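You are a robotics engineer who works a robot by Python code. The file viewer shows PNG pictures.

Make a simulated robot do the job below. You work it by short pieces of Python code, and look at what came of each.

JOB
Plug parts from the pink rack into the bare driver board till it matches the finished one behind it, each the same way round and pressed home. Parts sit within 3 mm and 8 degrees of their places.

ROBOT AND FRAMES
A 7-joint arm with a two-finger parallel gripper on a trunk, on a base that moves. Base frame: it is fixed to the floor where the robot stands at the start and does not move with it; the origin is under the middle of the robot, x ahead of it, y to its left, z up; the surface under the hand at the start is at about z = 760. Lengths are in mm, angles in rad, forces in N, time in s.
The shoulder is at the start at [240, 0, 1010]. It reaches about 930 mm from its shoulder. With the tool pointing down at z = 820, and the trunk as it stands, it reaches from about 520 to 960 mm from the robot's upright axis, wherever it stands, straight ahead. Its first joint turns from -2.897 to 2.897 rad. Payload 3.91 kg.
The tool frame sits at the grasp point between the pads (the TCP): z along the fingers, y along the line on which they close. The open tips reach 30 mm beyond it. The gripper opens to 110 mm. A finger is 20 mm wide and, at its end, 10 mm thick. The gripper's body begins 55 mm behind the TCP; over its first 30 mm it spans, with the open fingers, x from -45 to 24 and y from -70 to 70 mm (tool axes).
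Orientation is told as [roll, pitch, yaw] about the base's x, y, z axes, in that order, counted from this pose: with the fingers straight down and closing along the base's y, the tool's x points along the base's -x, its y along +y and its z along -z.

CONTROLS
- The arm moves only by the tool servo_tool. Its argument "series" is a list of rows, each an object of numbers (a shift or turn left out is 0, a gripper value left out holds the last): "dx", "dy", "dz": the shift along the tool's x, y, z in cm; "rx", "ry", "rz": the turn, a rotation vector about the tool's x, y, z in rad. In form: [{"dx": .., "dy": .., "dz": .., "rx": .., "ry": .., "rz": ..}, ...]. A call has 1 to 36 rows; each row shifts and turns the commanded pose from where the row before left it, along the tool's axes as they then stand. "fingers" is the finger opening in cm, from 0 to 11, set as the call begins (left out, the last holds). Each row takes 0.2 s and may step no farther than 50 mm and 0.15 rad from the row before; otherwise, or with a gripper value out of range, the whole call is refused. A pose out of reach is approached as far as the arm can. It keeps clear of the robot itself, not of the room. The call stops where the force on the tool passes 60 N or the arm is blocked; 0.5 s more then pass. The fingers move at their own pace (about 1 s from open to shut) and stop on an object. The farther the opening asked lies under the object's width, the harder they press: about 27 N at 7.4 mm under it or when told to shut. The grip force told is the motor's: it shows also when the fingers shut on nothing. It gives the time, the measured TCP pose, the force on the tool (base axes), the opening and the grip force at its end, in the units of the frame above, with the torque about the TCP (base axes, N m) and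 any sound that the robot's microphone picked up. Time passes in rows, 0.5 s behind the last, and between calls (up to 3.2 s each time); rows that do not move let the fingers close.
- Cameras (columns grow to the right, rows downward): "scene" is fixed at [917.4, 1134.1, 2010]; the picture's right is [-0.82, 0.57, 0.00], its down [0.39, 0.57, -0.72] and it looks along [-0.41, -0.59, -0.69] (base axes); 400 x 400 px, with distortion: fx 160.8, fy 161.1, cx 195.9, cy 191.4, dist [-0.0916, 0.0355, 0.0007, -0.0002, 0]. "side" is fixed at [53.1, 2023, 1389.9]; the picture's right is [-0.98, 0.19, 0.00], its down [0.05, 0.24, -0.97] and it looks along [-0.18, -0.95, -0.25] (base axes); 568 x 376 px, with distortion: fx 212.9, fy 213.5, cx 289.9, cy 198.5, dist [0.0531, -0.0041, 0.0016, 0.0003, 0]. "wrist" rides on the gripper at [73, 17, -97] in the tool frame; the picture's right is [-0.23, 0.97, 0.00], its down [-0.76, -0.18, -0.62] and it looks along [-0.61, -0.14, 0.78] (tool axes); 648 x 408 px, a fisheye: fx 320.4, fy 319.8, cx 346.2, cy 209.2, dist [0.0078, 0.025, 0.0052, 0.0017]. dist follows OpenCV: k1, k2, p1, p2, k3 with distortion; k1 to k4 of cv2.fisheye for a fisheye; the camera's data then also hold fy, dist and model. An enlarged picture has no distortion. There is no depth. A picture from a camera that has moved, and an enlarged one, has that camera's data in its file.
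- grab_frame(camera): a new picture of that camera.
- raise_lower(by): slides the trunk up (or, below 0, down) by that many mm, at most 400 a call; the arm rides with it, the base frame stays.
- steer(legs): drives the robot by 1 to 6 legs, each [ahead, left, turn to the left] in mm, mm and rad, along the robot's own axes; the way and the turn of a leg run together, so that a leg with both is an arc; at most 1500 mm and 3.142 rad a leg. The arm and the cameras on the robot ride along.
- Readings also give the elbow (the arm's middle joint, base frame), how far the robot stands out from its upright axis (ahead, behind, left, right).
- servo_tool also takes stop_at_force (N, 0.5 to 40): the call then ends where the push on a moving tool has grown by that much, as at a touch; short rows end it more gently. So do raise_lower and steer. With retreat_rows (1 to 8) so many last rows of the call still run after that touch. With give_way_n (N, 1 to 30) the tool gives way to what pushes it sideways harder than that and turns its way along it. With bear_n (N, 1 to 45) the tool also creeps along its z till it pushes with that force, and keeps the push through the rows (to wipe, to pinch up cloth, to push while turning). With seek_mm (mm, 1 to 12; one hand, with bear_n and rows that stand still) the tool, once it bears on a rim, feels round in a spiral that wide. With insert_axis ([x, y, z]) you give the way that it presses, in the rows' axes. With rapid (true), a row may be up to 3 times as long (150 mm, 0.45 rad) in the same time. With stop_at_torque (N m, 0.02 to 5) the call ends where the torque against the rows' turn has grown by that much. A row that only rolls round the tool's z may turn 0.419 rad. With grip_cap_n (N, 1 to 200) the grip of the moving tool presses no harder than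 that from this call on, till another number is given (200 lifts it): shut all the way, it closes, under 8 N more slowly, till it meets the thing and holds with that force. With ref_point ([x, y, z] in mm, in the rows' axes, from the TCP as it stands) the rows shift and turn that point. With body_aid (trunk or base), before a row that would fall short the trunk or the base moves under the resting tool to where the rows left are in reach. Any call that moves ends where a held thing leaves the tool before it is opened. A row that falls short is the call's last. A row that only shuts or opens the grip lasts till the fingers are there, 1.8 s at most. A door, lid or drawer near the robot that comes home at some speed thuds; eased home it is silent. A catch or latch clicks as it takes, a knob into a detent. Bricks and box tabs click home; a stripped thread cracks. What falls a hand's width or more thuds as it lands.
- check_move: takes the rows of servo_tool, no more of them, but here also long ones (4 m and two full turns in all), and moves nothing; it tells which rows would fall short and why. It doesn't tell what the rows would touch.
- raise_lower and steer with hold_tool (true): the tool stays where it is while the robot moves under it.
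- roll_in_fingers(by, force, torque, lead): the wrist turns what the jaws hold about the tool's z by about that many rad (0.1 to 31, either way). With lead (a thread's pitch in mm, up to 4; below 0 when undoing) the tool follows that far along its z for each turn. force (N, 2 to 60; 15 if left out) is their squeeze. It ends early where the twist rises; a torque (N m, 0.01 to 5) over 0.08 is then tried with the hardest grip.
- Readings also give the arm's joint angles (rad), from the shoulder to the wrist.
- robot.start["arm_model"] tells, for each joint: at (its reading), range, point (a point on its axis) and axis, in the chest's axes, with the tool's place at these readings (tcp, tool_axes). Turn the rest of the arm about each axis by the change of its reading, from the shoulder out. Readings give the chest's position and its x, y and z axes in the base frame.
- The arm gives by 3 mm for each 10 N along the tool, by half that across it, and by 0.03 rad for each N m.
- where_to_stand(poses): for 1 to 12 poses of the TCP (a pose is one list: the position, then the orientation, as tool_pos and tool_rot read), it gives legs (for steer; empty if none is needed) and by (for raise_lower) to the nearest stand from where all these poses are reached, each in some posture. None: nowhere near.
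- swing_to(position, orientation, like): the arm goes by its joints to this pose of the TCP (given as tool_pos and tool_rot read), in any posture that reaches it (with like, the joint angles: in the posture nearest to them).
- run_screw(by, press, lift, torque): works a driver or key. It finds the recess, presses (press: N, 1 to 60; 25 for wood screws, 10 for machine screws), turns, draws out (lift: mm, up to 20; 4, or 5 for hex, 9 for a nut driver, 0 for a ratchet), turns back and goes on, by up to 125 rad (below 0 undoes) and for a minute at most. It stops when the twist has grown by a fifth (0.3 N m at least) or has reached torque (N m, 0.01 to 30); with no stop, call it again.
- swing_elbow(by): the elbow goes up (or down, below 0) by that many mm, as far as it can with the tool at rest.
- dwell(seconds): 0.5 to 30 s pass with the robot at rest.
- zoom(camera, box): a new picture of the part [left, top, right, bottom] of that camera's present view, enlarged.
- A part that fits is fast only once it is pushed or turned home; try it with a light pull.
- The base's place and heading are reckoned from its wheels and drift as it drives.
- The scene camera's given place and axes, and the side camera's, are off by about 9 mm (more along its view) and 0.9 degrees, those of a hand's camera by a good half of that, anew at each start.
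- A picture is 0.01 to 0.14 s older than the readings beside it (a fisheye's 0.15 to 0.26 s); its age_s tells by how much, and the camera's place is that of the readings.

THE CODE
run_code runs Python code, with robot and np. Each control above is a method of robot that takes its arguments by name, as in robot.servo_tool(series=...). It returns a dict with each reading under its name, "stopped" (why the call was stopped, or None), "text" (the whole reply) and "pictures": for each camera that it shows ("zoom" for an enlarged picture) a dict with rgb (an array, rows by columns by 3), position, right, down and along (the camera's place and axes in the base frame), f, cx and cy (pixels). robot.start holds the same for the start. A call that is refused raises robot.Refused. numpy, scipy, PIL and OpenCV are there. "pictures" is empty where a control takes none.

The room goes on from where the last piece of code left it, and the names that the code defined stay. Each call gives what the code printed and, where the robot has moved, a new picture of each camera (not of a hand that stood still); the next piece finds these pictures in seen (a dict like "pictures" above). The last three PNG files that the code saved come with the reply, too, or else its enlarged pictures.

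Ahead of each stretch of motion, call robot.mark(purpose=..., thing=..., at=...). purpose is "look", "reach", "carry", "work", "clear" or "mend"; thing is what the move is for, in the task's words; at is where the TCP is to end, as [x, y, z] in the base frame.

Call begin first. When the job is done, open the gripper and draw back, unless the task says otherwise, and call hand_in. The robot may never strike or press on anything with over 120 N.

Request:
begin()

```text
The code runs in /workdir/runs/start0.
clock: 0.0
tool_pos: [647.8, -161.2, 1018.1]
tool_rot: [0.0, 0.0, 0.0]
wrist_force: [1.0, 0.1, -0.3]
ft_torque: [0.04, 0.03, 0.02]
opening: 110.0
grip_force: 0.0
joint angles: [-0.648, 1.958, 1.283, 1.862, 1.114, 1.714, 1.836]
elbow: [521.5, 174.2, 1153.1]
trunk travel left (down, up): [-525.0, 157.0]
robot x, y, heading: [4.4, 0.3, -0.001]
stands out: [692.0, 340.0, 340.0, 340.0]
chest position: [140.5, -1.0, 1009.6]
chest axes: [[1.0, 0.0, 0.0], [0.0, 1.0, 0.0], [0.0, 0.0, 1.0]]
at 0 s; pictures: scene, wrist, side
```

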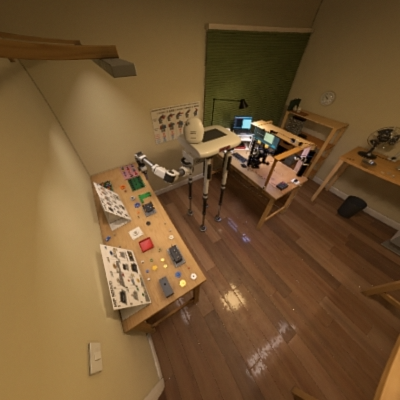

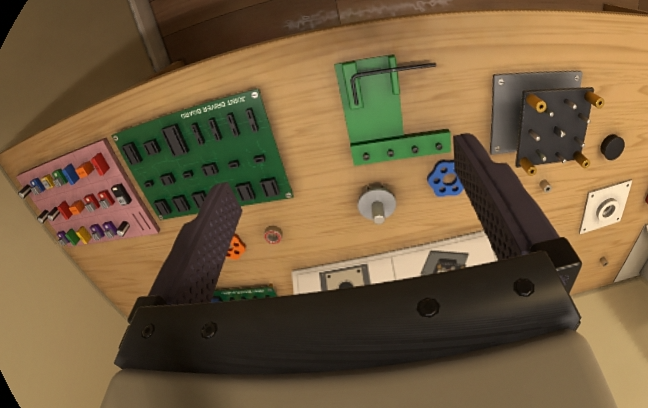

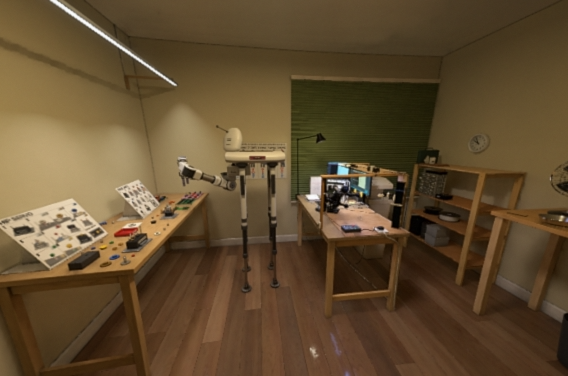

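```python
import numpy as np
from PIL import Image
print(robot.start.keys())
for k,v in robot.start['pictures'].items():
    print(k,{a:(b if a!='rgb' else b.shape) for a,b in v.items()})
print(robot.start['arm_model'])
z=robot.zoom(camera='scene',box=[105,150,175,220])
Image.fromarray(z['pictures']['zoom']['rgb']).save('a.png')
print({a:(b if a!='rgb' else b.shape) for a,b in z['pictures']['zoom'].items()})
z=robot.zoom(camera='wrist',box=[0,70,310,310])
Image.fromarray(z['pictures']['zoom']['rgb']).save('b.png')
print({a:(b if a!='rgb' else b.shape) for a,b in z['pictures']['zoom'].items()})
z=robot.zoom(camera='side',box=[110,160,220,240])
Image.fromarray(z['pictures']['zoom']['rgb']).save('c.png')
print(z['text'])
```

```text
dict_keys(['stopped', 'text', 'clock', 'tool_pos', 'tool_rot', 'wrist_force', 'ft_torque', 'opening', 'grip_force', 'joint angles', 'elbow', 'trunk travel left (down, up)', 'robot x, y, heading', 'stands out', 'chest position', 'chest axes', 'pictures', 'arm_model'])
scene {'position': array([ 917.4, 1134.1, 2010. ]), 'right': array([-0.8238,  0.5669,  0.    ]), 'down': array([ 0.3934,  0.5717, -0.72  ]), 'along': array([-0.4082, -0.5931, -0.6939]), 'f': 160.8, 'cx': 195.9, 'cy': 191.4, 'fy': 161.1, 'dist': array([-0.0916,  0.0355,  0.0007, -0.0002,  0.    ]), 'model': 'radial', 'age_s': 0.115, 'rgb': (400, 400, 3)}
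wrist {'position': array([ 574.8, -143.4, 1116.3]), 'right': array([ 2.263e-01,  9.741e-01, -1.000e-04]), 'down': array([ 0.7621, -0.1769,  0.6228]), 'along': array([ 0.6067, -0.141 , -0.7823]), 'f': 320.4, 'cx': 346.2, 'cy': 209.2, 'fy': 319.8, 'dist': array([0.0078, 0.025 , 0.0052, 0.0017]), 'model': 'fisheye', 'age_s': 0.208, 'rgb': (408, 648, 3)}
side {'position': array([  53.1, 2023. , 1389.9]), 'right': array([-0.9823,  0.1872,  0.    ]), 'down': array([ 0.0467,  0.2449, -0.9684]), 'along': array([-0.1813, -0.9513, -0.2493]), 'f': 212.9, 'cx': 289.9, 'cy': 198.5, 'fy': 213.5, 'dist': array([ 0.0531, -0.0041,  0.0016,  0.0003,  0.    ]), 'model': 'radial', 'age_s': 0.062, 'rgb': (376, 568, 3)}
{'at': [-0.64787, 1.95791, 1.28212, 1.86244, 1.11317, 1.71461, 1.83626], 'range': [[-2.86234, 2.86234], [-1.15192, 2.16421], [-2.56563, 2.56563], [0.03491, 2.56563], [-2.86234, 2.86234], [-2.00713, 2.00713], [-3.00197, 3.00197]], 'point': [[100.0, 0.0, 100.0], [100.0, 0.0, 0.0], [179.7, 60.4, 40.8], [383.2, 171.9, 145.2], [443.1, 72.4, 177.2], [506.7, -161.4, 212.4], [506.7, -161.4, 142.4]], 'axis': [[0.0, 0.0, -1.0], [0.6035, -0.7974, 0.0], [0.7384, 0.5588, 0.3775], [0.4603, -0.0086, -0.8877], [0.2597, -0.9549, 0.1439], [0.9649, 0.2625, 0.0002], [0.0003, -0.0005, -1.0]], 'slides': [False, False, False, False, False, False, False], 'tcp': [506.7, -161.5, 7.4], 'tool_axes': [[-1.0, 0.0, -0.0003], [0.0, 1.0, -0.0005], [0.0003, -0.0005, -1.0]]}
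{'position': array([ 917.4, 1134.1, 2010. ]), 'right': array([-0.8238,  0.5669,  0.    ]), 'down': array([ 0.3934,  0.5717, -0.72  ]), 'along': array([-0.4082, -0.5931, -0.6939]), 'f': 882.1, 'cx': 514.9, 'cy': 236.8, 'age_s': 0.115, 'rgb': (400, 400, 3)}
{'position': array([ 574.8, -143.4, 1116.3]), 'right': array([ 2.263e-01,  9.741e-01, -1.000e-04]), 'down': array([ 0.7621, -0.1769,  0.6228]), 'along': array([ 0.6067, -0.141 , -0.7823]), 'f': 379.1, 'cx': 690.8, 'cy': 366.1, 'age_s': 0.208, 'rgb': (648, 648, 3)}
4.75 times; it has an f, cx and cy of its own
at 0 s; pictures: a.png, b.png, c.png
```

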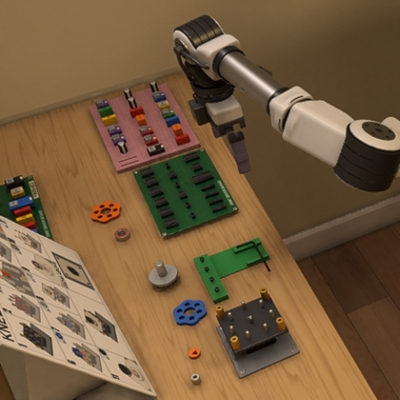

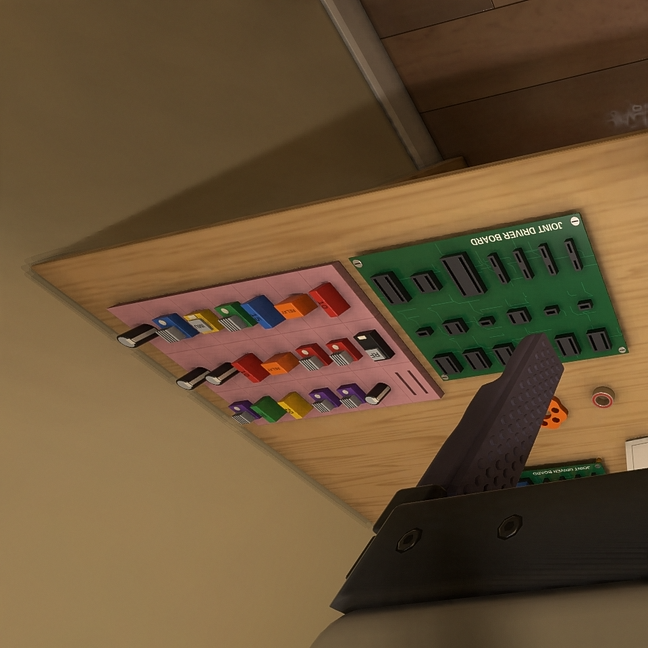

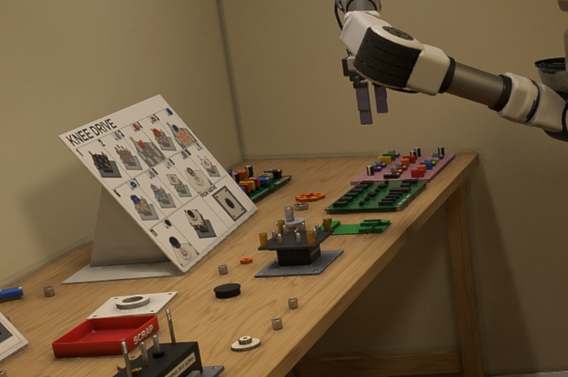

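```python
import cv2
from scipy.spatial.transform import Rotation as Rot
def ray(p,u,v):
    m=p.get('model')
    if m=='fisheye':
        K=np.array([[p['f'],0,p['cx']],[0,p['fy'],p['cy']],[0,0,1]])
        x,y=cv2.fisheye.undistortPoints(np.array([[[u,v]]],float),K,np.array(p['dist']))[0,0]
    elif m=='radial':
        K=np.array([[p['f'],0,p['cx']],[0,p['fy'],p['cy']],[0,0,1]])
        x,y=cv2.undistortPoints(np.array([[[u,v]]],float),K,np.array(p['dist']))[0,0]
    else:
        x=(u-p['cx'])/p['f'];y=(v-p['cy'])/p['f']
    d=x*np.array(p['right'])+y*np.array(p['down'])+np.array(p['along'])
    return d/np.linalg.norm(d)
def onz(p,u,v,z):
    d=ray(p,u,v);o=np.array(p['position'])
    return o+d*(z-o[2])/d[2]
def proj(p,P):
    P=np.atleast_2d(np.array(P,float))-np.array(p['position'])
    c=np.stack([P@np.array(p['right']),P@np.array(p['down']),P@np.array(p['along'])],1)
    m=p.get('model')
    if m=='fisheye':
        r=np.hypot(c[:,0],c[:,1]);th=np.arctan2(r,c[:,2]);k=p['dist']
        td=th*(1+k[0]*th**2+k[1]*th**4+k[2]*th**6+k[3]*th**8)
        s=td/np.maximum(r,1e-9)
        return np.stack([p['cx']+p['f']*c[:,0]*s,p['cy']+p['fy']*c[:,1]*s],1)
    if m=='radial':
        K=np.array([[p['f'],0,p['cx']],[0,p['fy'],p['cy']],[0,0,1]])
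        return cv2.projectPoints(c,np.zeros(3),np.zeros(3),K,np.array(p['dist']))[0][:,0]
    return np.stack([p['cx']+p['f']*c[:,0]/c[:,2],p['cy']+p['f']*c[:,1]/c[:,2]],1)
def zoom(cam,box,name=None):
    z=robot.zoom(camera=cam,box=[int(b) for b in box])['pictures']['zoom']
    if name: Image.fromarray(z['rgb']).save(name)
    return z
W0=robot.start['pictures']['wrist']
for n,(u,v) in dict(b1=(112,134),b2=(258,88),b3=(293,197),b4=(160,220),r1=(17,176),r2=(107,139),r3=(160,232),fin=(274,286),fin2=(215,290)).items():
    print(n,onz(W0,u,v,765).round(1))
zs=zoom('scene',[85,165,145,225],'a.png')
zw=zoom('wrist',[0,130,170,270],'b.png')
zsd=zoom('side',[140,185,200,225],'c.png')
```

```text
b1 [ 641.4 -496.1  765. ]
b2 [ 652.3 -264.6  765. ]
b3 [ 809.8 -273.   765. ]
b4 [ 800.8 -506.1  765. ]
r1 [ 631.9 -784.8  765. ]
r2 [ 645.  -510.3  765. ]
r3 [ 824.2 -523.2  765. ]
fin [ 991.2 -374.5  765. ]
fin2 [ 984.9 -499.5  765. ]
at 0 s; pictures: a.png, b.png, c.png
```

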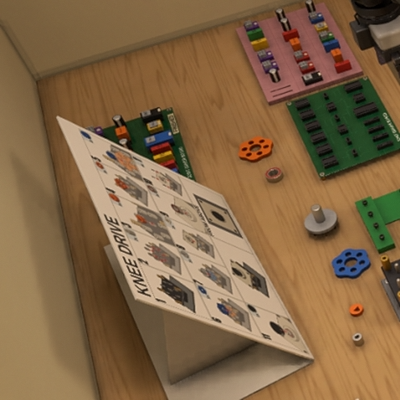

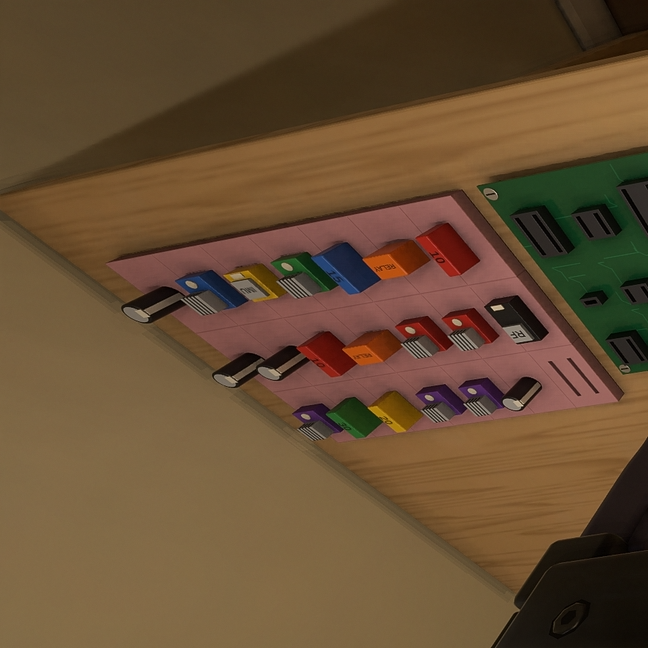

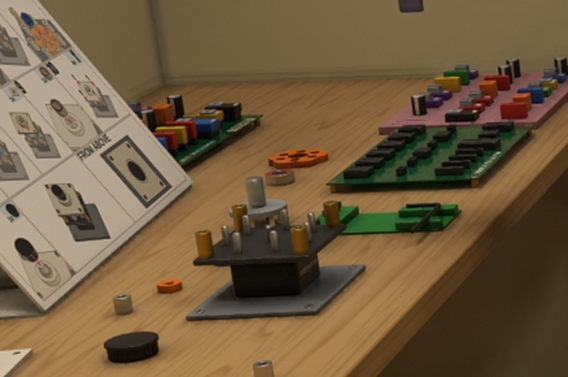

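```python
S0=robot.start['pictures']['scene'];D0=robot.start['pictures']['side']
za=zoom('scene',[80,90,260,270],'a.png')
zb=zoom('side',[150,110,330,310],'b.png')
zc=zoom('wrist',[0,0,330,330],'c.png')
for n,(u,v) in dict(corner=(1,152),e1=(160,72),e2=(340,30),e3=(600,10)).items():
    print(n,onz(W0,u,v,760).round(1))
```

```text
corner [ 578.4 -791.   760. ]
e1 [ 593. -379.  760.]
e2 [ 613.3 -159.1  760. ]
e3 [621.3 159.1 760. ]
at 0 s; pictures: a.png, b.png, c.png
```

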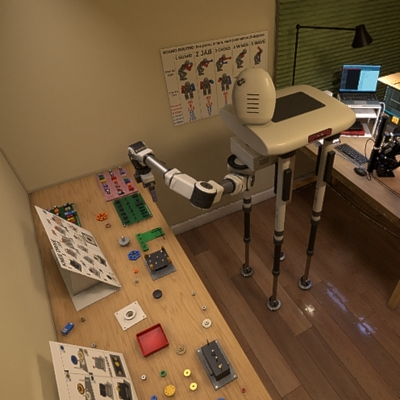

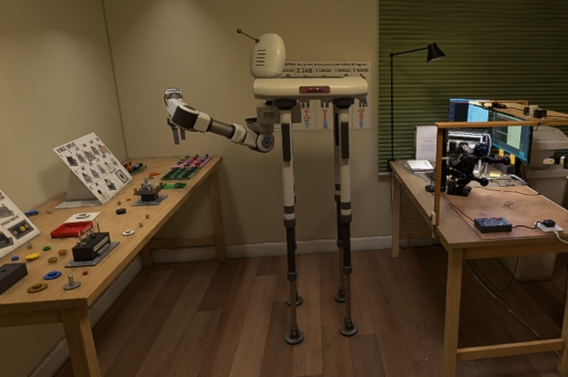

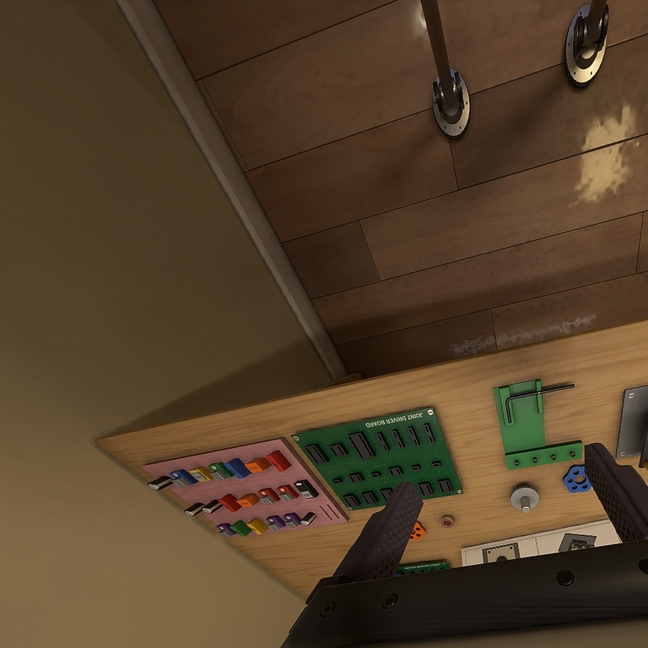

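```python
for (u,v) in [(347,372),(300,275),(200,82),(150,0)]:
    print('wall foot',onz(zc,u,v,0).round(0))
for (u,v) in [(95,438),(300,595)]:
    print('table edge',onz(zc,u,v,760).round(0))
for (u,v) in [(452,110),(587,50)]:
    print('feet',onz(zc,u,v,0).round(0))
poses=[[730,-380,800,0,0,0],[660,-280,800,0,0,0],[810,-270,800,0,0,0],[640,-770,800,0,0,0],[810,-770,800,0,0,0],[1000,-500,930,0,0,0]]
print(robot.where_to_stand(poses=poses)['text'])
print(robot.where_to_stand(poses=poses[:5])['text'])
```

```text
wall foot [ 609. -824.    0.]
wall foot [ 311. -796.    0.]
wall foot [ -44. -778.    0.]
wall foot [-146. -790.    0.]
table edge [ 577. -812.  760.]
table edge [1052. -845.  760.]
feet [ 136. -175.    0.]
feet [135. 169.   0.]
legs: [[225.0, -375.0, 0.0], [0.0, 0.0, -0.262]]
by: 100.0
legs: [[150.0, -375.0, 0.0]]
by: 0.0
at 0 s; pictures: scene, wrist, side
```

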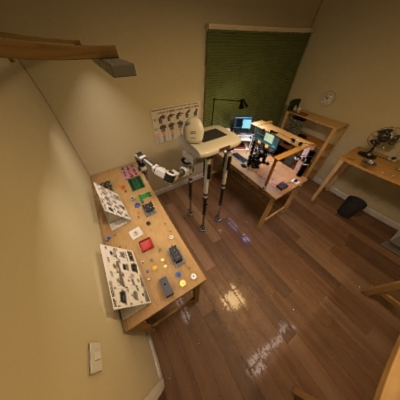

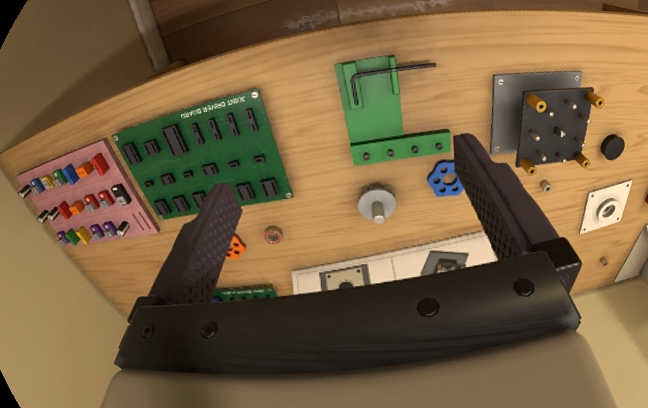

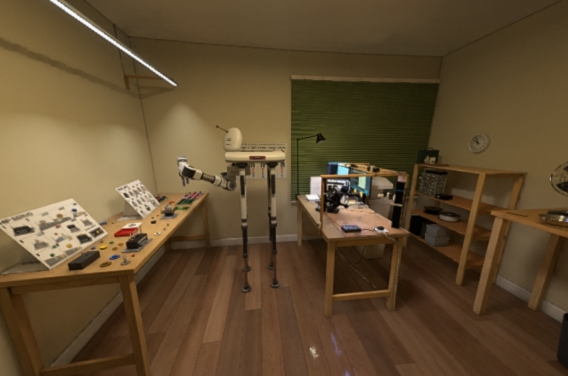

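```python
robot.mark(purpose='reach',thing='pink rack and bare driver board',at=[748,-546,1018])
r=robot.steer(legs=[[100,-385,0]])
print(r['text'])
```

```text
clock: 3.4
tool_pos: [746.8, -542.1, 1017.4]
tool_rot: [-0.001, 0.001, 0.003]
wrist_force: [-1.4, -0.1, -0.2]
ft_torque: [0.0, 0.03, -0.01]
opening: 110.0
grip_force: 0.0
joint angles: [-0.648, 1.958, 1.283, 1.862, 1.114, 1.716, 1.836]
elbow: [626.4, -208.4, 1153.9]
trunk travel left (down, up): [-525.0, 157.0]
robot x, y, heading: [98.8, -382.1, 0.008]
stands out: [692.0, 340.0, 340.0, 340.0]
chest position: [240.8, -384.0, 1009.9]
chest axes: [[1.0, 0.0031, -0.0002], [-0.0031, 1.0, 0.0003], [0.0002, -0.0003, 1.0]]
at 3 s; pictures: scene, wrist, side
```

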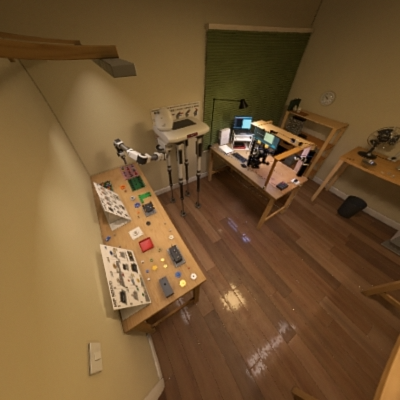

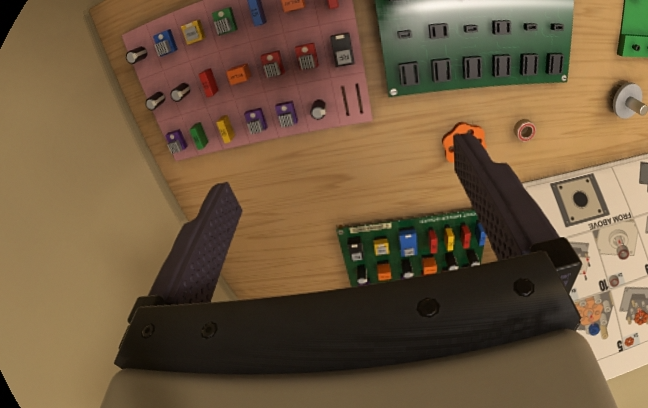

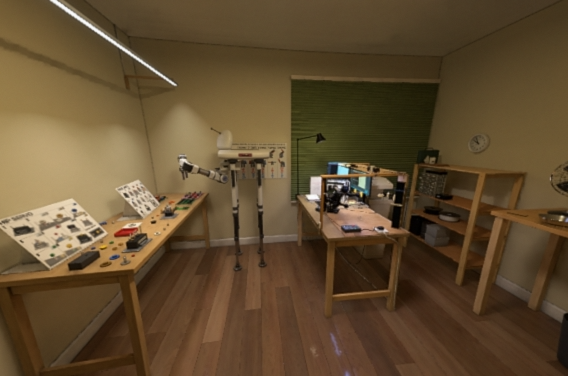

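```python
import pickle
V={}
def snap(tag,boxes):
    out=[]
    for i,b in enumerate(boxes):
        z=zoom('wrist',b); out.append(z)
    V[tag]=out
    return out
R1=r
W1=seen['wrist']
zz=snap('v1',[[110,-20,250,170],[230,-30,390,150],[370,-40,580,110],[330,190,500,300]])
Image.fromarray(zz[0]['rgb']).save('a.png');Image.fromarray(zz[1]['rgb']).save('b.png');Image.fromarray(zz[3]['rgb']).save('c.png')
for z in zz: print({a:(b if a!='rgb' else b.shape) for a,b in z.items()})
```

```text
Traceback (most recent call last):
  File "code6", line 12, in <module>
    zz=snap('v1',[[110,-20,250,170],[230,-30,390,150],[370,-40,580,110],[330,190,500,300]])
  File "code6", line 7, in snap
    z=zoom('wrist',b); out.append(z)
  File "code2", line 33, in zoom
    z=robot.zoom(camera=cam,box=[int(b) for b in box])['pictures']['zoom']
      ~~~~~~~~~~^^^^^^^^^^^^^^^^^^^^^^^^^^^^^^^^^^^^^^
Refused: -20 is not a number from 0 to 408
at 3 s; pictures: none, as the robot has not moved
```

```python
zz=snap('v1',[[110,0,250,170],[230,0,390,150],[370,0,580,110],[330,190,500,300]])
Image.fromarray(zz[0]['rgb']).save('a.png');Image.fromarray(zz[1]['rgb']).save('b.png');Image.fromarray(zz[3]['rgb']).save('c.png')
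for z in zz: print({a:(b if a!='rgb' else b.shape) for a,b in z.items()})
```

```text
{'position': array([ 674.7, -525.6, 1116. ]), 'right': array([ 2.236e-01,  9.747e-01, -1.000e-04]), 'down': array([ 0.7625, -0.1749,  0.6229]), 'along': array([ 0.6071, -0.1394, -0.7823]), 'f': 800.4, 'cx': 870.7, 'cy': 749.4, 'age_s': 0.213, 'rgb': (648, 648, 3)}
{'position': array([ 674.7, -525.6, 1116. ]), 'right': array([ 2.236e-01,  9.747e-01, -1.000e-04]), 'down': array([ 0.7625, -0.1749,  0.6229]), 'along': array([ 0.6071, -0.1394, -0.7823]), 'f': 1065.7, 'cx': 474.0, 'cy': 848.3, 'age_s': 0.213, 'rgb': (648, 648, 3)}
{'position': array([ 674.7, -525.6, 1116. ]), 'right': array([ 2.236e-01,  9.747e-01, -1.000e-04]), 'down': array([ 0.7625, -0.1749,  0.6229]), 'along': array([ 0.6071, -0.1394, -0.7823]), 'f': 673.0, 'cx': -51.9, 'cy': 745.4, 'age_s': 0.213, 'rgb': (648, 648, 3)}
{'position': array([ 674.7, -525.6, 1116. ]), 'right': array([ 2.236e-01,  9.747e-01, -1.000e-04]), 'down': array([ 0.7625, -0.1749,  0.6229]), 'along': array([ 0.6071, -0.1394, -0.7823]), 'f': 1107.2, 'cx': 57.2, 'cy': 185.1, 'age_s': 0.213, 'rgb': (648, 648, 3)}
at 3 s; pictures: a.png, b.png, c.png
```

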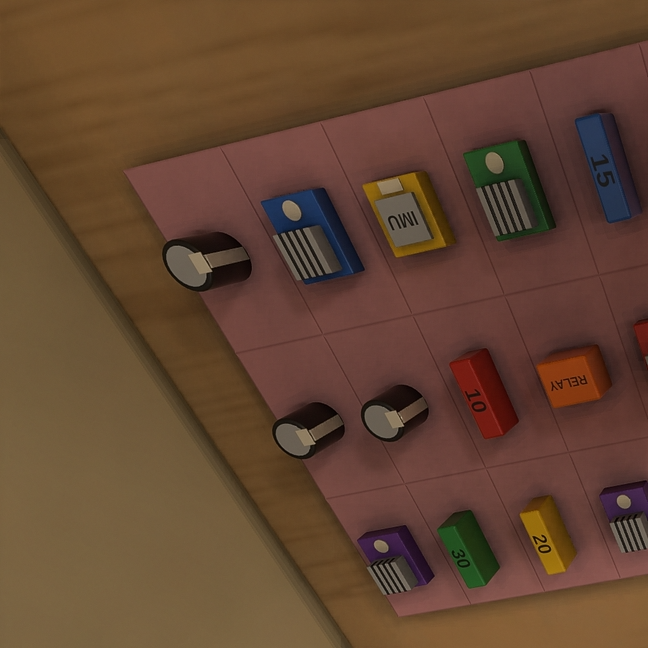

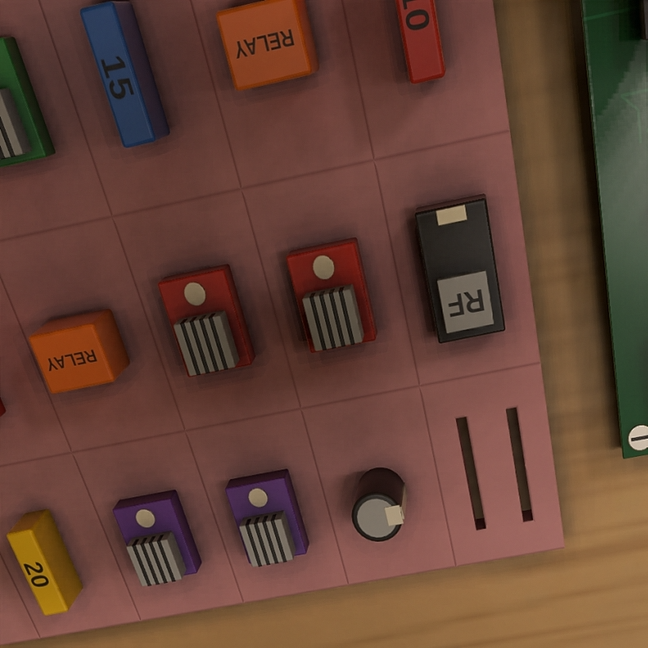

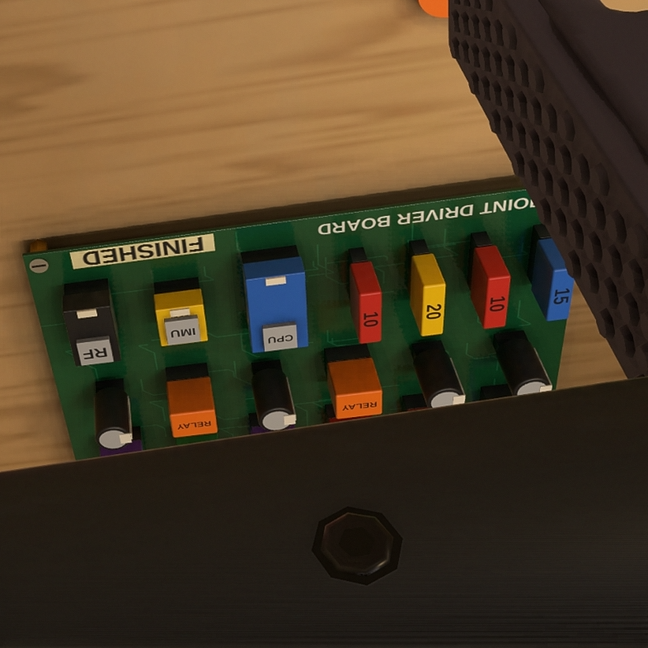

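```python
Image.fromarray(zz[2]['rgb']).save('a.png')
z1=zoom('scene',[95,225,135,265],'b.png')
z2=zoom('side',[70,205,130,250],'c.png')
```

```text
at 3 s; pictures: a.png, b.png, c.png
```

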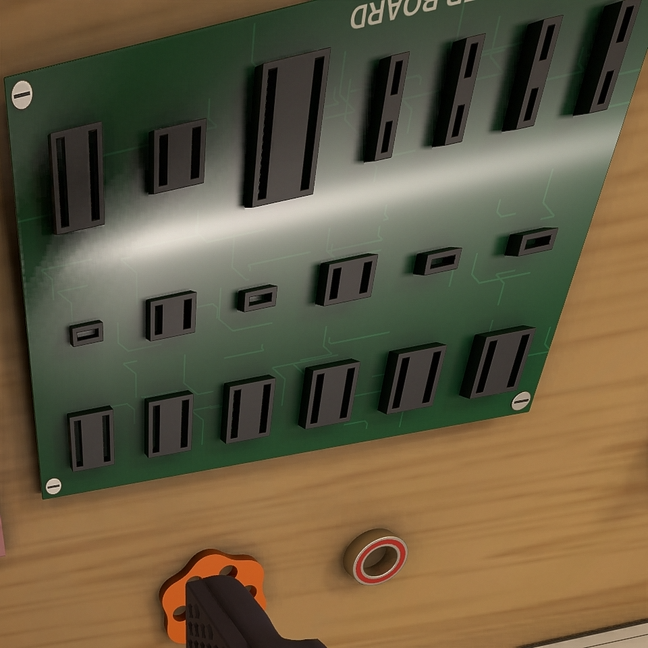

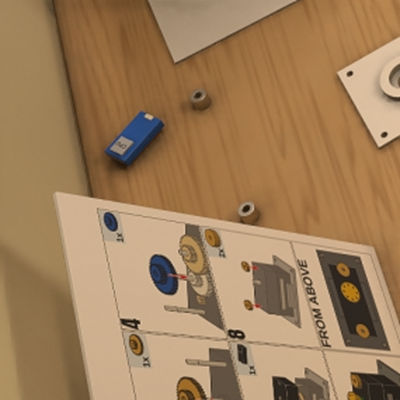

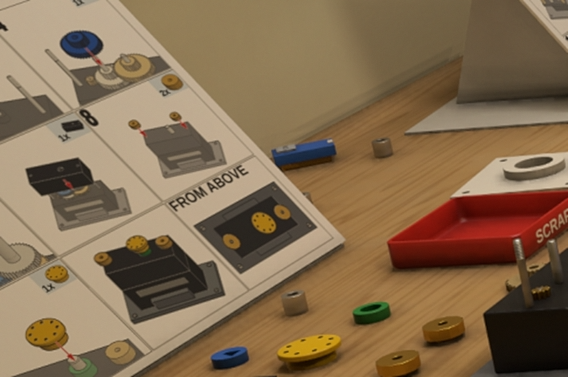

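```python
print(onz(z1,133,137,775),onz(z2,303,150,775))
def tri(obs):
    A=np.zeros((3,3));b=np.zeros(3)
    for p,u,v in obs:
        d=ray(p,u,v);M=np.eye(3)-np.outer(d,d);A+=M;b+=M@np.array(p['position'])
    X=np.linalg.solve(A,b)
    res=[np.linalg.norm(np.cross(ray(p,u,v),X-np.array(p['position']))) for p,u,v in obs]
    return X,np.round(res,2)
print(tri([(z1,133,137),(z2,303,148)]))
z3=zoom('scene',[102,234,116,248],'a.png')
z4=zoom('side',[94,216,112,230],'b.png')
z5=zoom('scene',[85,170,175,310],'c.png')
```

```text
[1157.1773044   129.05784026  775.        ] [1188.68013601  148.81594576  775.        ]
(array([1166.98128817,  152.66853517,  786.75498333]), array([17.17, 17.17]))
at 3 s; pictures: a.png, b.png, c.png
```

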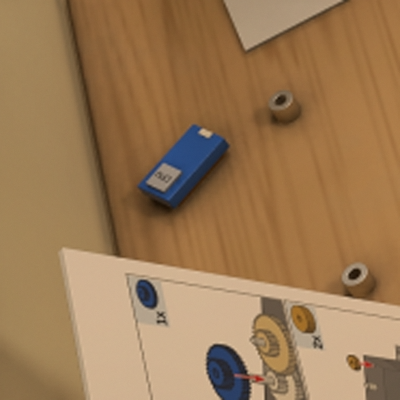

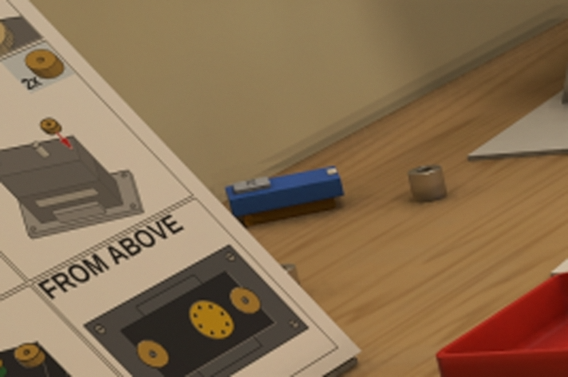

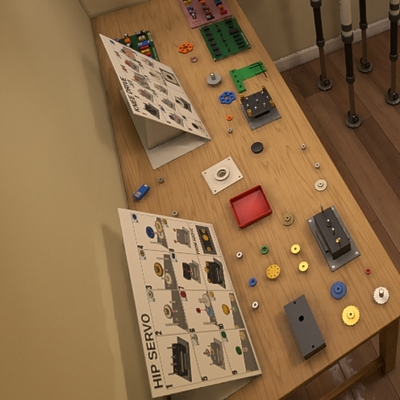

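```python
import time
t=time.time()
def tiles(x0,y0,x1,y1,s=100,step=85):
    out=[]
    xs=np.linspace(x0,x1-s,max(1,int(np.ceil((x1-x0-s)/step))+1));ys=np.linspace(y0,y1-s,max(1,int(np.ceil((y1-y0-s)/step))+1))
    for y in ys:
        for x in xs:
            out.append(zoom('wrist',[x,y,x+s,y+s]))
    return out
V['v1']=zz+tiles(110,0,600,170)+tiles(330,195,500,295)
print(len(V['v1']),time.time()-t)
def ortho(ts,xr,yr,z,res=0.25):
    # picture: up = +x, left = +y
    xs=np.arange(xr[1],xr[0],-res);ys=np.arange(yr[1],yr[0],-res)
    X,Y=np.meshgrid(xs,ys,indexing='ij')
    P=np.stack([X.ravel(),Y.ravel(),np.full(X.size,z)],1)
    img=np.zeros(X.shape+(3,),np.uint8);best=np.zeros(X.shape)
    for p in ts:
        uv=proj(p,P).reshape(X.shape+(2,)).astype(np.float32)
        h,w=p['rgb'].shape[:2]
        m=np.minimum(np.minimum(uv[...,0],w-1-uv[...,0]),np.minimum(uv[...,1],h-1-uv[...,1]))
        sc=np.where(m>2,p['f']*(1+np.minimum(m,100)/1000),0)
        im=cv2.remap(p['rgb'],uv[...,0],uv[...,1],cv2.INTER_LINEAR)
        k=sc>best;img[k]=im[k];best[k]=sc[k]
    return img
o=ortho(V['v1'],(620,840),(-800,-500),772,0.25);Image.fromarray(o).save('a.png')
o=ortho(V['v1'],(620,840),(-530,-240),772,0.25);Image.fromarray(o).save('b.png')
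print([round(p['f']) for p in V['v1']])
```

```text
18 17.32183003425598
[800, 1066, 673, 1107, 1107, 1372, 1540, 1506, 1327, 1024, 1282, 1665, 1848, 1822, 1585, 1192, 1984, 1788]
at 3 s; pictures: a.png, b.png
```

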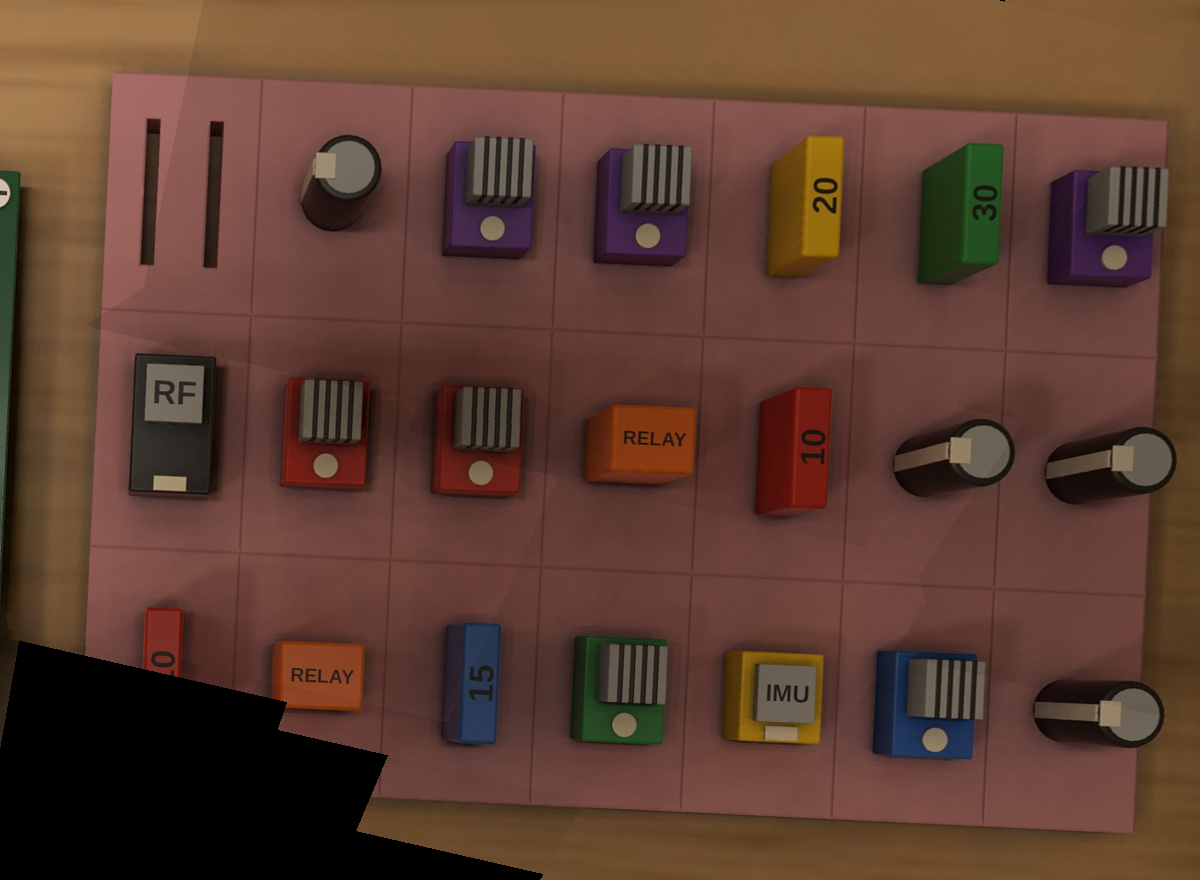

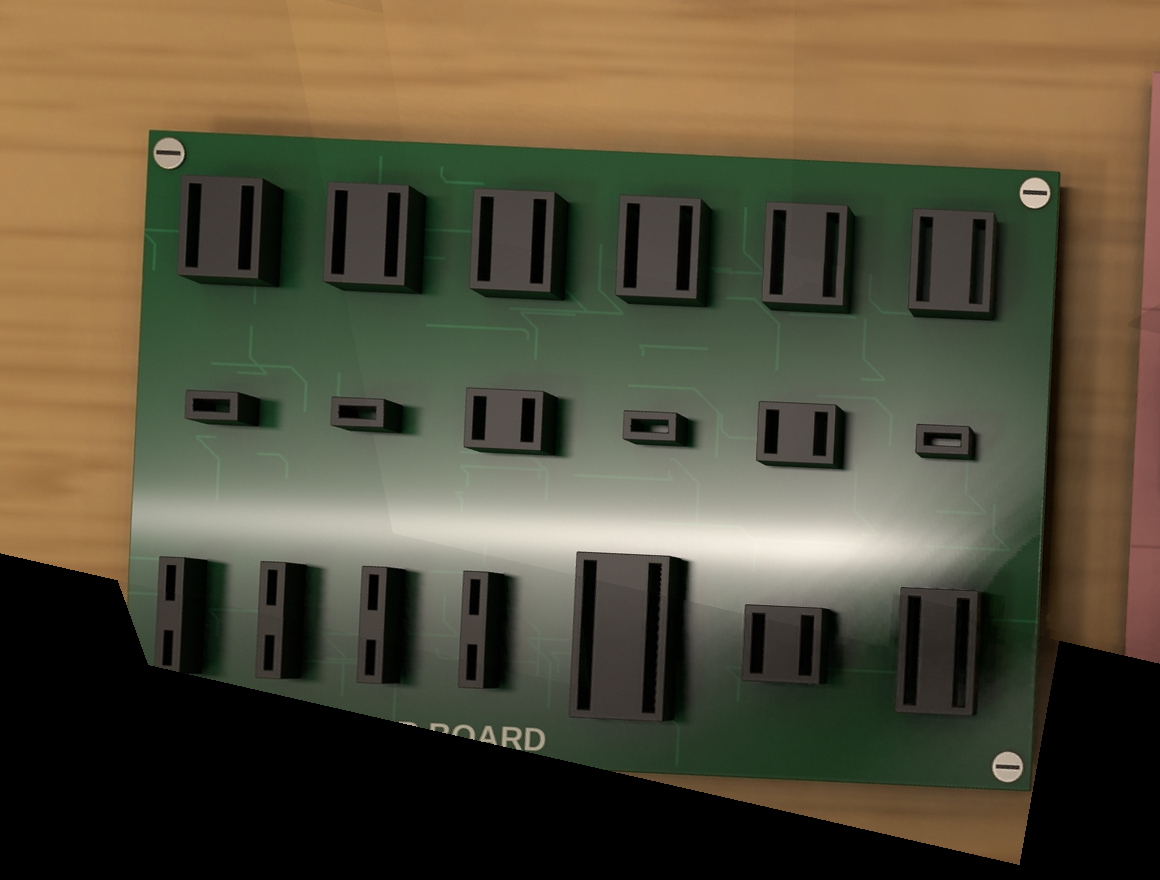

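```python
fl=zoom('wrist',[120,170,270,320],'a.png')
fr=zoom('wrist',[440,120,590,270],'b.png')
sd=zoom('side',[168,148,212,192]); sc=zoom('scene',[105,132,145,172])
Image.fromarray(np.hstack([sd['rgb'][:376],sc['rgb'][:376]])).save('c.png')
```

```text
at 3 s; pictures: a.png, b.png, c.png
```

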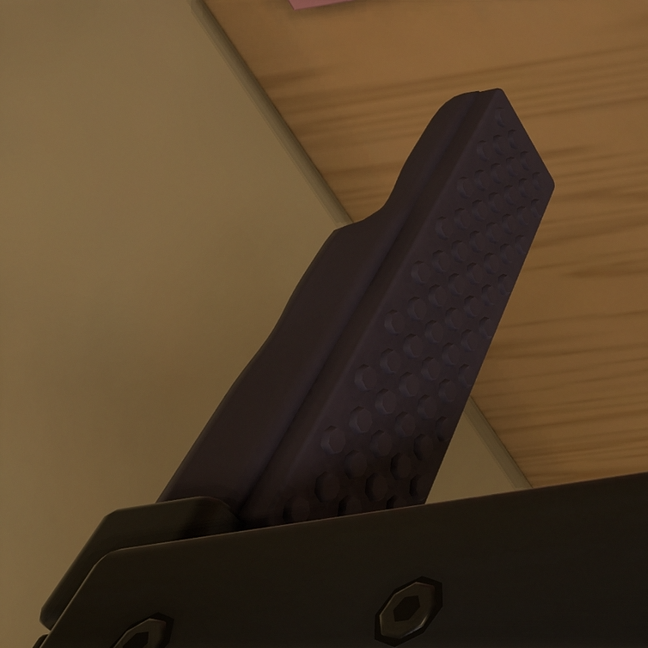

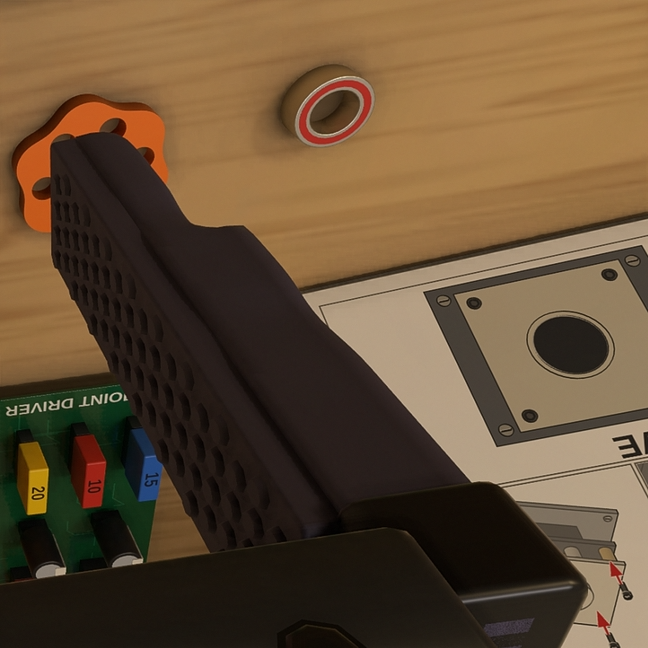

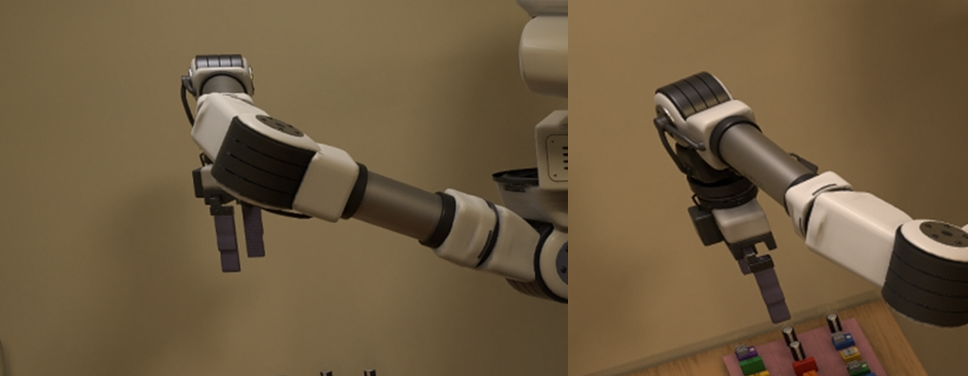

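```python
R0=np.diag([-1.,1,-1])
def Rtool(rot): return Rot.from_euler('xyz',rot).as_matrix()@R0
def totool(p,r):
    R=Rtool(r['tool_rot']);t=np.array(r['tool_pos']);q=dict(p)
    q['position']=R.T@(np.array(p['position'])-t)
    for k in('right','down','along'): q[k]=R.T@np.array(p[k])
    return q
def onplane(p,u,v,ax,val):
    d=ray(p,u,v);o=np.array(p['position']);return o+d*(val-o[ax])/d[ax]
flt=totool(fl,R1);frt=totool(fr,R1)
print({k:np.round(flt[k],4) for k in('position','right','down','along')})
for uv in [(499,89),(478,92),(455,97),(430,122),(388,203),(358,221),(334,230),(275,330),(160,499),(245,520)]: print('L',uv,onplane(flt,*uv,0,10).round(1))
print('L far',onplane(flt,554,185,0,-10).round(1),onplane(flt,499,89,1,-55).round(1),onplane(flt,554,185,1,-55).round(1))
for uv in [(51,142),(75,138),(110,132),(140,152),(190,223),(243,226),(330,330),(472,482),(310,535)]: print('R',uv,onplane(frt,*uv,0,10).round(1))
print('R far',onplane(frt,53,265,0,-10).round(1),onplane(frt,51,142,1,55).round(1),onplane(frt,53,265,1,55).round(1))
for uv in [(200,0),(340,215),(480,415),(530,485)]: print('edge',onz(fl,*uv,760).round(1))
for uv in [(0,128),(200,410),(350,648)]: print('edge',onz(zz[0],*uv,760).round(1))
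ze=zoom('wrist',[60,0,200,140],'a.png')
```

```text
{'position': array([ 72.1487,  16.6177, -98.5446]), 'right': array([-0.2265,  0.974 , -0.0011]), 'down': array([-0.7613, -0.1778, -0.6235]), 'along': array([-0.6075, -0.1404,  0.7818])}
L (499, 89) [ 10.  -52.6  16.5]
L (478, 92) [ 10.  -55.8  16.9]
L (455, 97) [ 10.  -59.2  16.8]
L (430, 122) [ 10.  -60.9  11.5]
L (388, 203) [ 10.  -59.7  -5.5]
L (358, 221) [ 10.  -62.5  -8. ]
L (334, 230) [ 10.  -65.2  -8.9]
L (275, 330) [ 10.  -64.5 -24.9]
L (160, 499) [ 10.  -65.2 -45.2]
L (245, 520) [ 10.  -54.5 -48.9]
L far [-10.  -55.1  20.7] [  7.9 -55.   20.5] [ -9.9 -55.   20.6]
R (51, 142) [10.  47.2 16.9]
R (75, 138) [10.  50.  16.7]
R (110, 132) [10.  54.2 16.4]
R (140, 152) [10.  55.7 10. ]
R (190, 223) [10.  55.1 -6.8]
R (243, 226) [10.  59.5 -9.2]
R (330, 330) [ 10.   59.3 -27.6]
R (472, 482) [ 10.   60.  -46.9]
R (310, 535) [ 10.   47.6 -49.5]
R far [-10.   47.7  18.9] [-5.9 55.  46.5] [-29.2  55.   46.3]
edge [ 802.8 -834.6  760. ]
edge [ 914.6 -842.6  760. ]
edge [1061.2 -847.8  760. ]
edge [1126.9 -849.5  760. ]
edge [ 610.5 -824.8  760. ]
edge [ 707.5 -825.7  760. ]
edge [ 825.6 -836.2  760. ]
at 3 s; pictures: a.png
```

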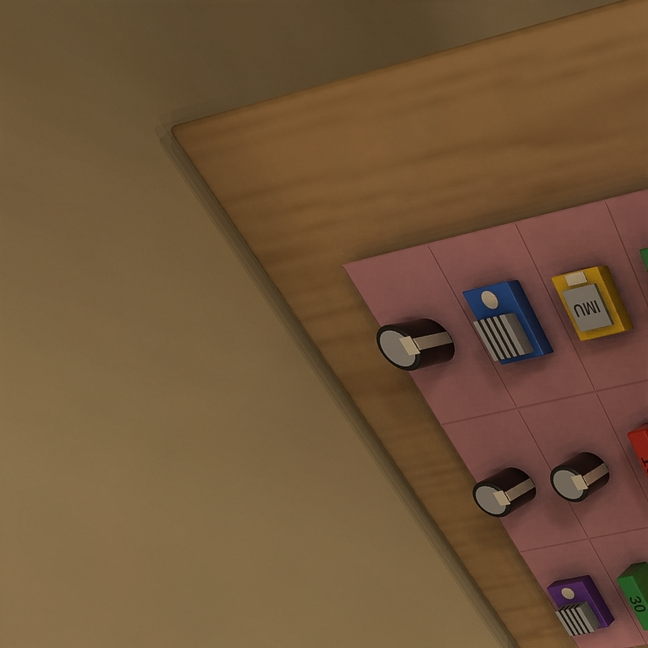

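```python
from scipy.spatial.transform import Slerp
CAMT=dict(position=np.array([73.,17,-97]),right=np.array([-0.2265,0.974,0]),down=np.array([-0.762,-0.177,-0.623]),along=np.array([-0.607,-0.141,0.782]))
def camat(pos,rot,off=(5.5,4.3,0)):
    R=Rtool(rot);q={k:W1[k] for k in('f','fy','cx','cy','dist','model')}
    q['position']=np.array(pos)+R@(CAMT['position']+off)
    for k in('right','down','along'): q[k]=R@CAMT[k]
    return q
print(onz(zz[3],24,252,772),onz(zz[3],525,192,772))
FB=np.array([[985,-605,772],[995,-375,772],[1152,-382,785],[1142,-612,785]])
for pos,rot in [((870,-500,990),(0,0,0)),((870,-470,1000),(0,0,0)),((850,-480,1010),(0,0,-0.045)),((900,-470,1010),(0,0,-0.045))]:
    print(pos,proj(camat(pos,rot),FB).round(0).tolist(),proj(camat(pos,rot),[[810,-270,772],[800,-500,772],[810,-790,772]]).round(0).tolist())
# commanded pose book-keeping
def rows_path(p0,R0_,pts):
    rows=[];p=np.array(p0,float);R=R0_
    for q,Rq in pts:
        d=R.T@(np.array(q)-p);rv=Rot.from_matrix(R.T@Rq).as_rotvec()
        rows.append(dict(dx=d[0]/10,dy=d[1]/10,dz=d[2]/10,rx=rv[0],ry=rv[1],rz=rv[2]));p=np.array(q,float);R=Rq
    return [{k:float(v) for k,v in r.items()} for r in rows]
def ease(n):
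    t=np.arange(1,n+1)/n
    return 0.5*t+0.5*(3*t**2-2*t**3)
def line(p0,Ra,p1,Rb,n):
    s=Slerp([0,1],Rot.from_matrix([Ra,Rb]))
    return [(np.array(p0)+(np.array(p1)-np.array(p0))*t,s(min(t,1)).as_matrix()) for t in ease(n)]
p0=np.array(R1['tool_pos']);Ra=Rtool(R1['tool_rot'])
rows=rows_path(p0,Ra,line(p0,Ra,[880,-470,1005],Rtool([0,0,-0.045]),5))
print(robot.check_move(series=rows)['text'])
```

```text
[ 973.33953672 -608.38012786  772.        ] [ 986.82329324 -405.70080517  772.        ]
(870, -500, 990) [[281.0, 187.0], [471.0, 159.0], [467.0, 257.0], [312.0, 278.0]] [[556.0, -11.0], [326.0, 6.0], [99.0, 104.0]]
(870, -470, 1000) [[260.0, 188.0], [445.0, 159.0], [446.0, 256.0], [294.0, 275.0]] [[525.0, -11.0], [296.0, 14.0], [89.0, 109.0]]
(850, -480, 1010) [[280.0, 196.0], [456.0, 163.0], [459.0, 255.0], [314.0, 279.0]] [[528.0, -2.0], [310.0, 30.0], [110.0, 126.0]]
(900, -470, 1010) [[258.0, 167.0], [444.0, 129.0], [452.0, 233.0], [296.0, 259.0]] [[514.0, -49.0], [285.0, -13.0], [87.0, 97.0]]
every row is in reach
at 3 s; pictures: scene, wrist, side
```

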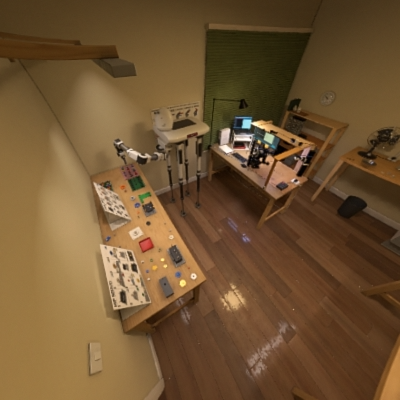

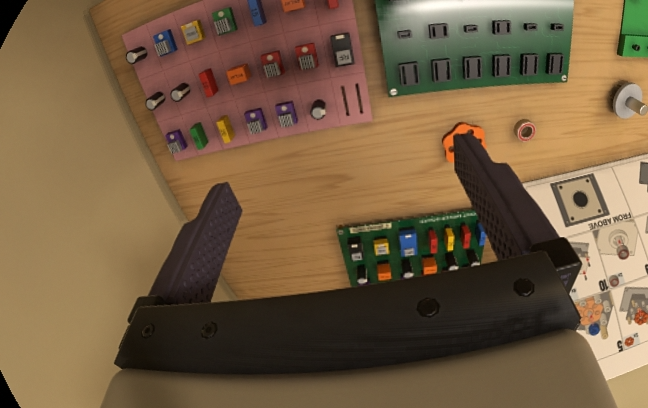

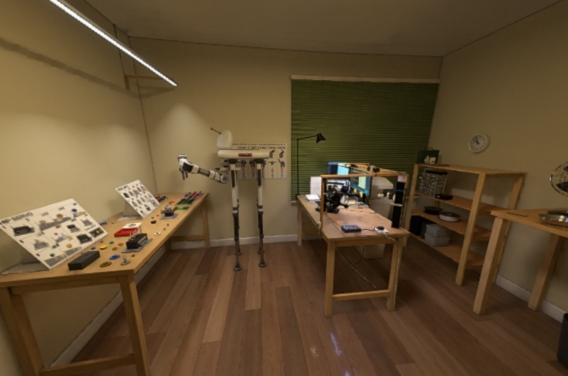

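```python
V['v1f']=[zoom('wrist',[195,165,265,235]),zoom('wrist',[430,115,500,185])]
RD={'v1':R1}
CMD=[np.array(R1['tool_pos'],float),Rtool(R1['tool_rot'])]
def run(pts,**kw):
    rows=rows_path(CMD[0],CMD[1],pts)
    r=robot.servo_tool(series=rows,**kw)
    CMD[0]=np.array(pts[-1][0],float);CMD[1]=pts[-1][1]
    return r
def brief(r):
    print({k:r.get(k) for k in('clock','stopped','tool_pos','tool_rot','wrist_force','ft_torque','opening','grip_force','joint angles')})
YAW=-0.045
robot.mark(purpose='look',thing='finished driver board',at=[865,-470,1005])
r=run(line(CMD[0],CMD[1],[865,-470,1005],Rtool([0,0,YAW]),5))
print(r['text']);RD['v2']=r
V['v2']=tiles(255,150,475,290)+tiles(80,0,560,130)
V['v2f']=[zoom('wrist',[195,165,265,235]),zoom('wrist',[430,115,500,185])]
o=ortho(V['v2'],(960,1190),(-630,-350),785,0.25);Image.fromarray(o).save('a.png')
```

```text
clock: 5.0
tool_pos: [866.6, -470.8, 1004.0]
tool_rot: [-0.001, -0.002, -0.045]
wrist_force: [0.9, -0.1, -0.2]
ft_torque: [0.04, 0.0, 0.01]
opening: 110.0
grip_force: 0.0
joint angles: [-0.642, 1.881, 1.372, 1.527, 1.262, 1.77, 2.243]
elbow: [630.3, -205.7, 1125.3]
joints allow a turn about the tool's z of: [0.698, -5.236]
trunk travel left (down, up): [-525.0, 157.0]
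robot x, y, heading: [98.6, -381.8, 0.008]
stands out: [816.0, 340.0, 340.0, 340.0]
chest position: [240.5, -383.5, 1009.9]
chest axes: [[1.0, 0.003, 0.0001], [-0.003, 1.0, 0.0001], [-0.0001, -0.0001, 1.0]]
at 5 s; pictures: scene, wrist, side, a.png
```

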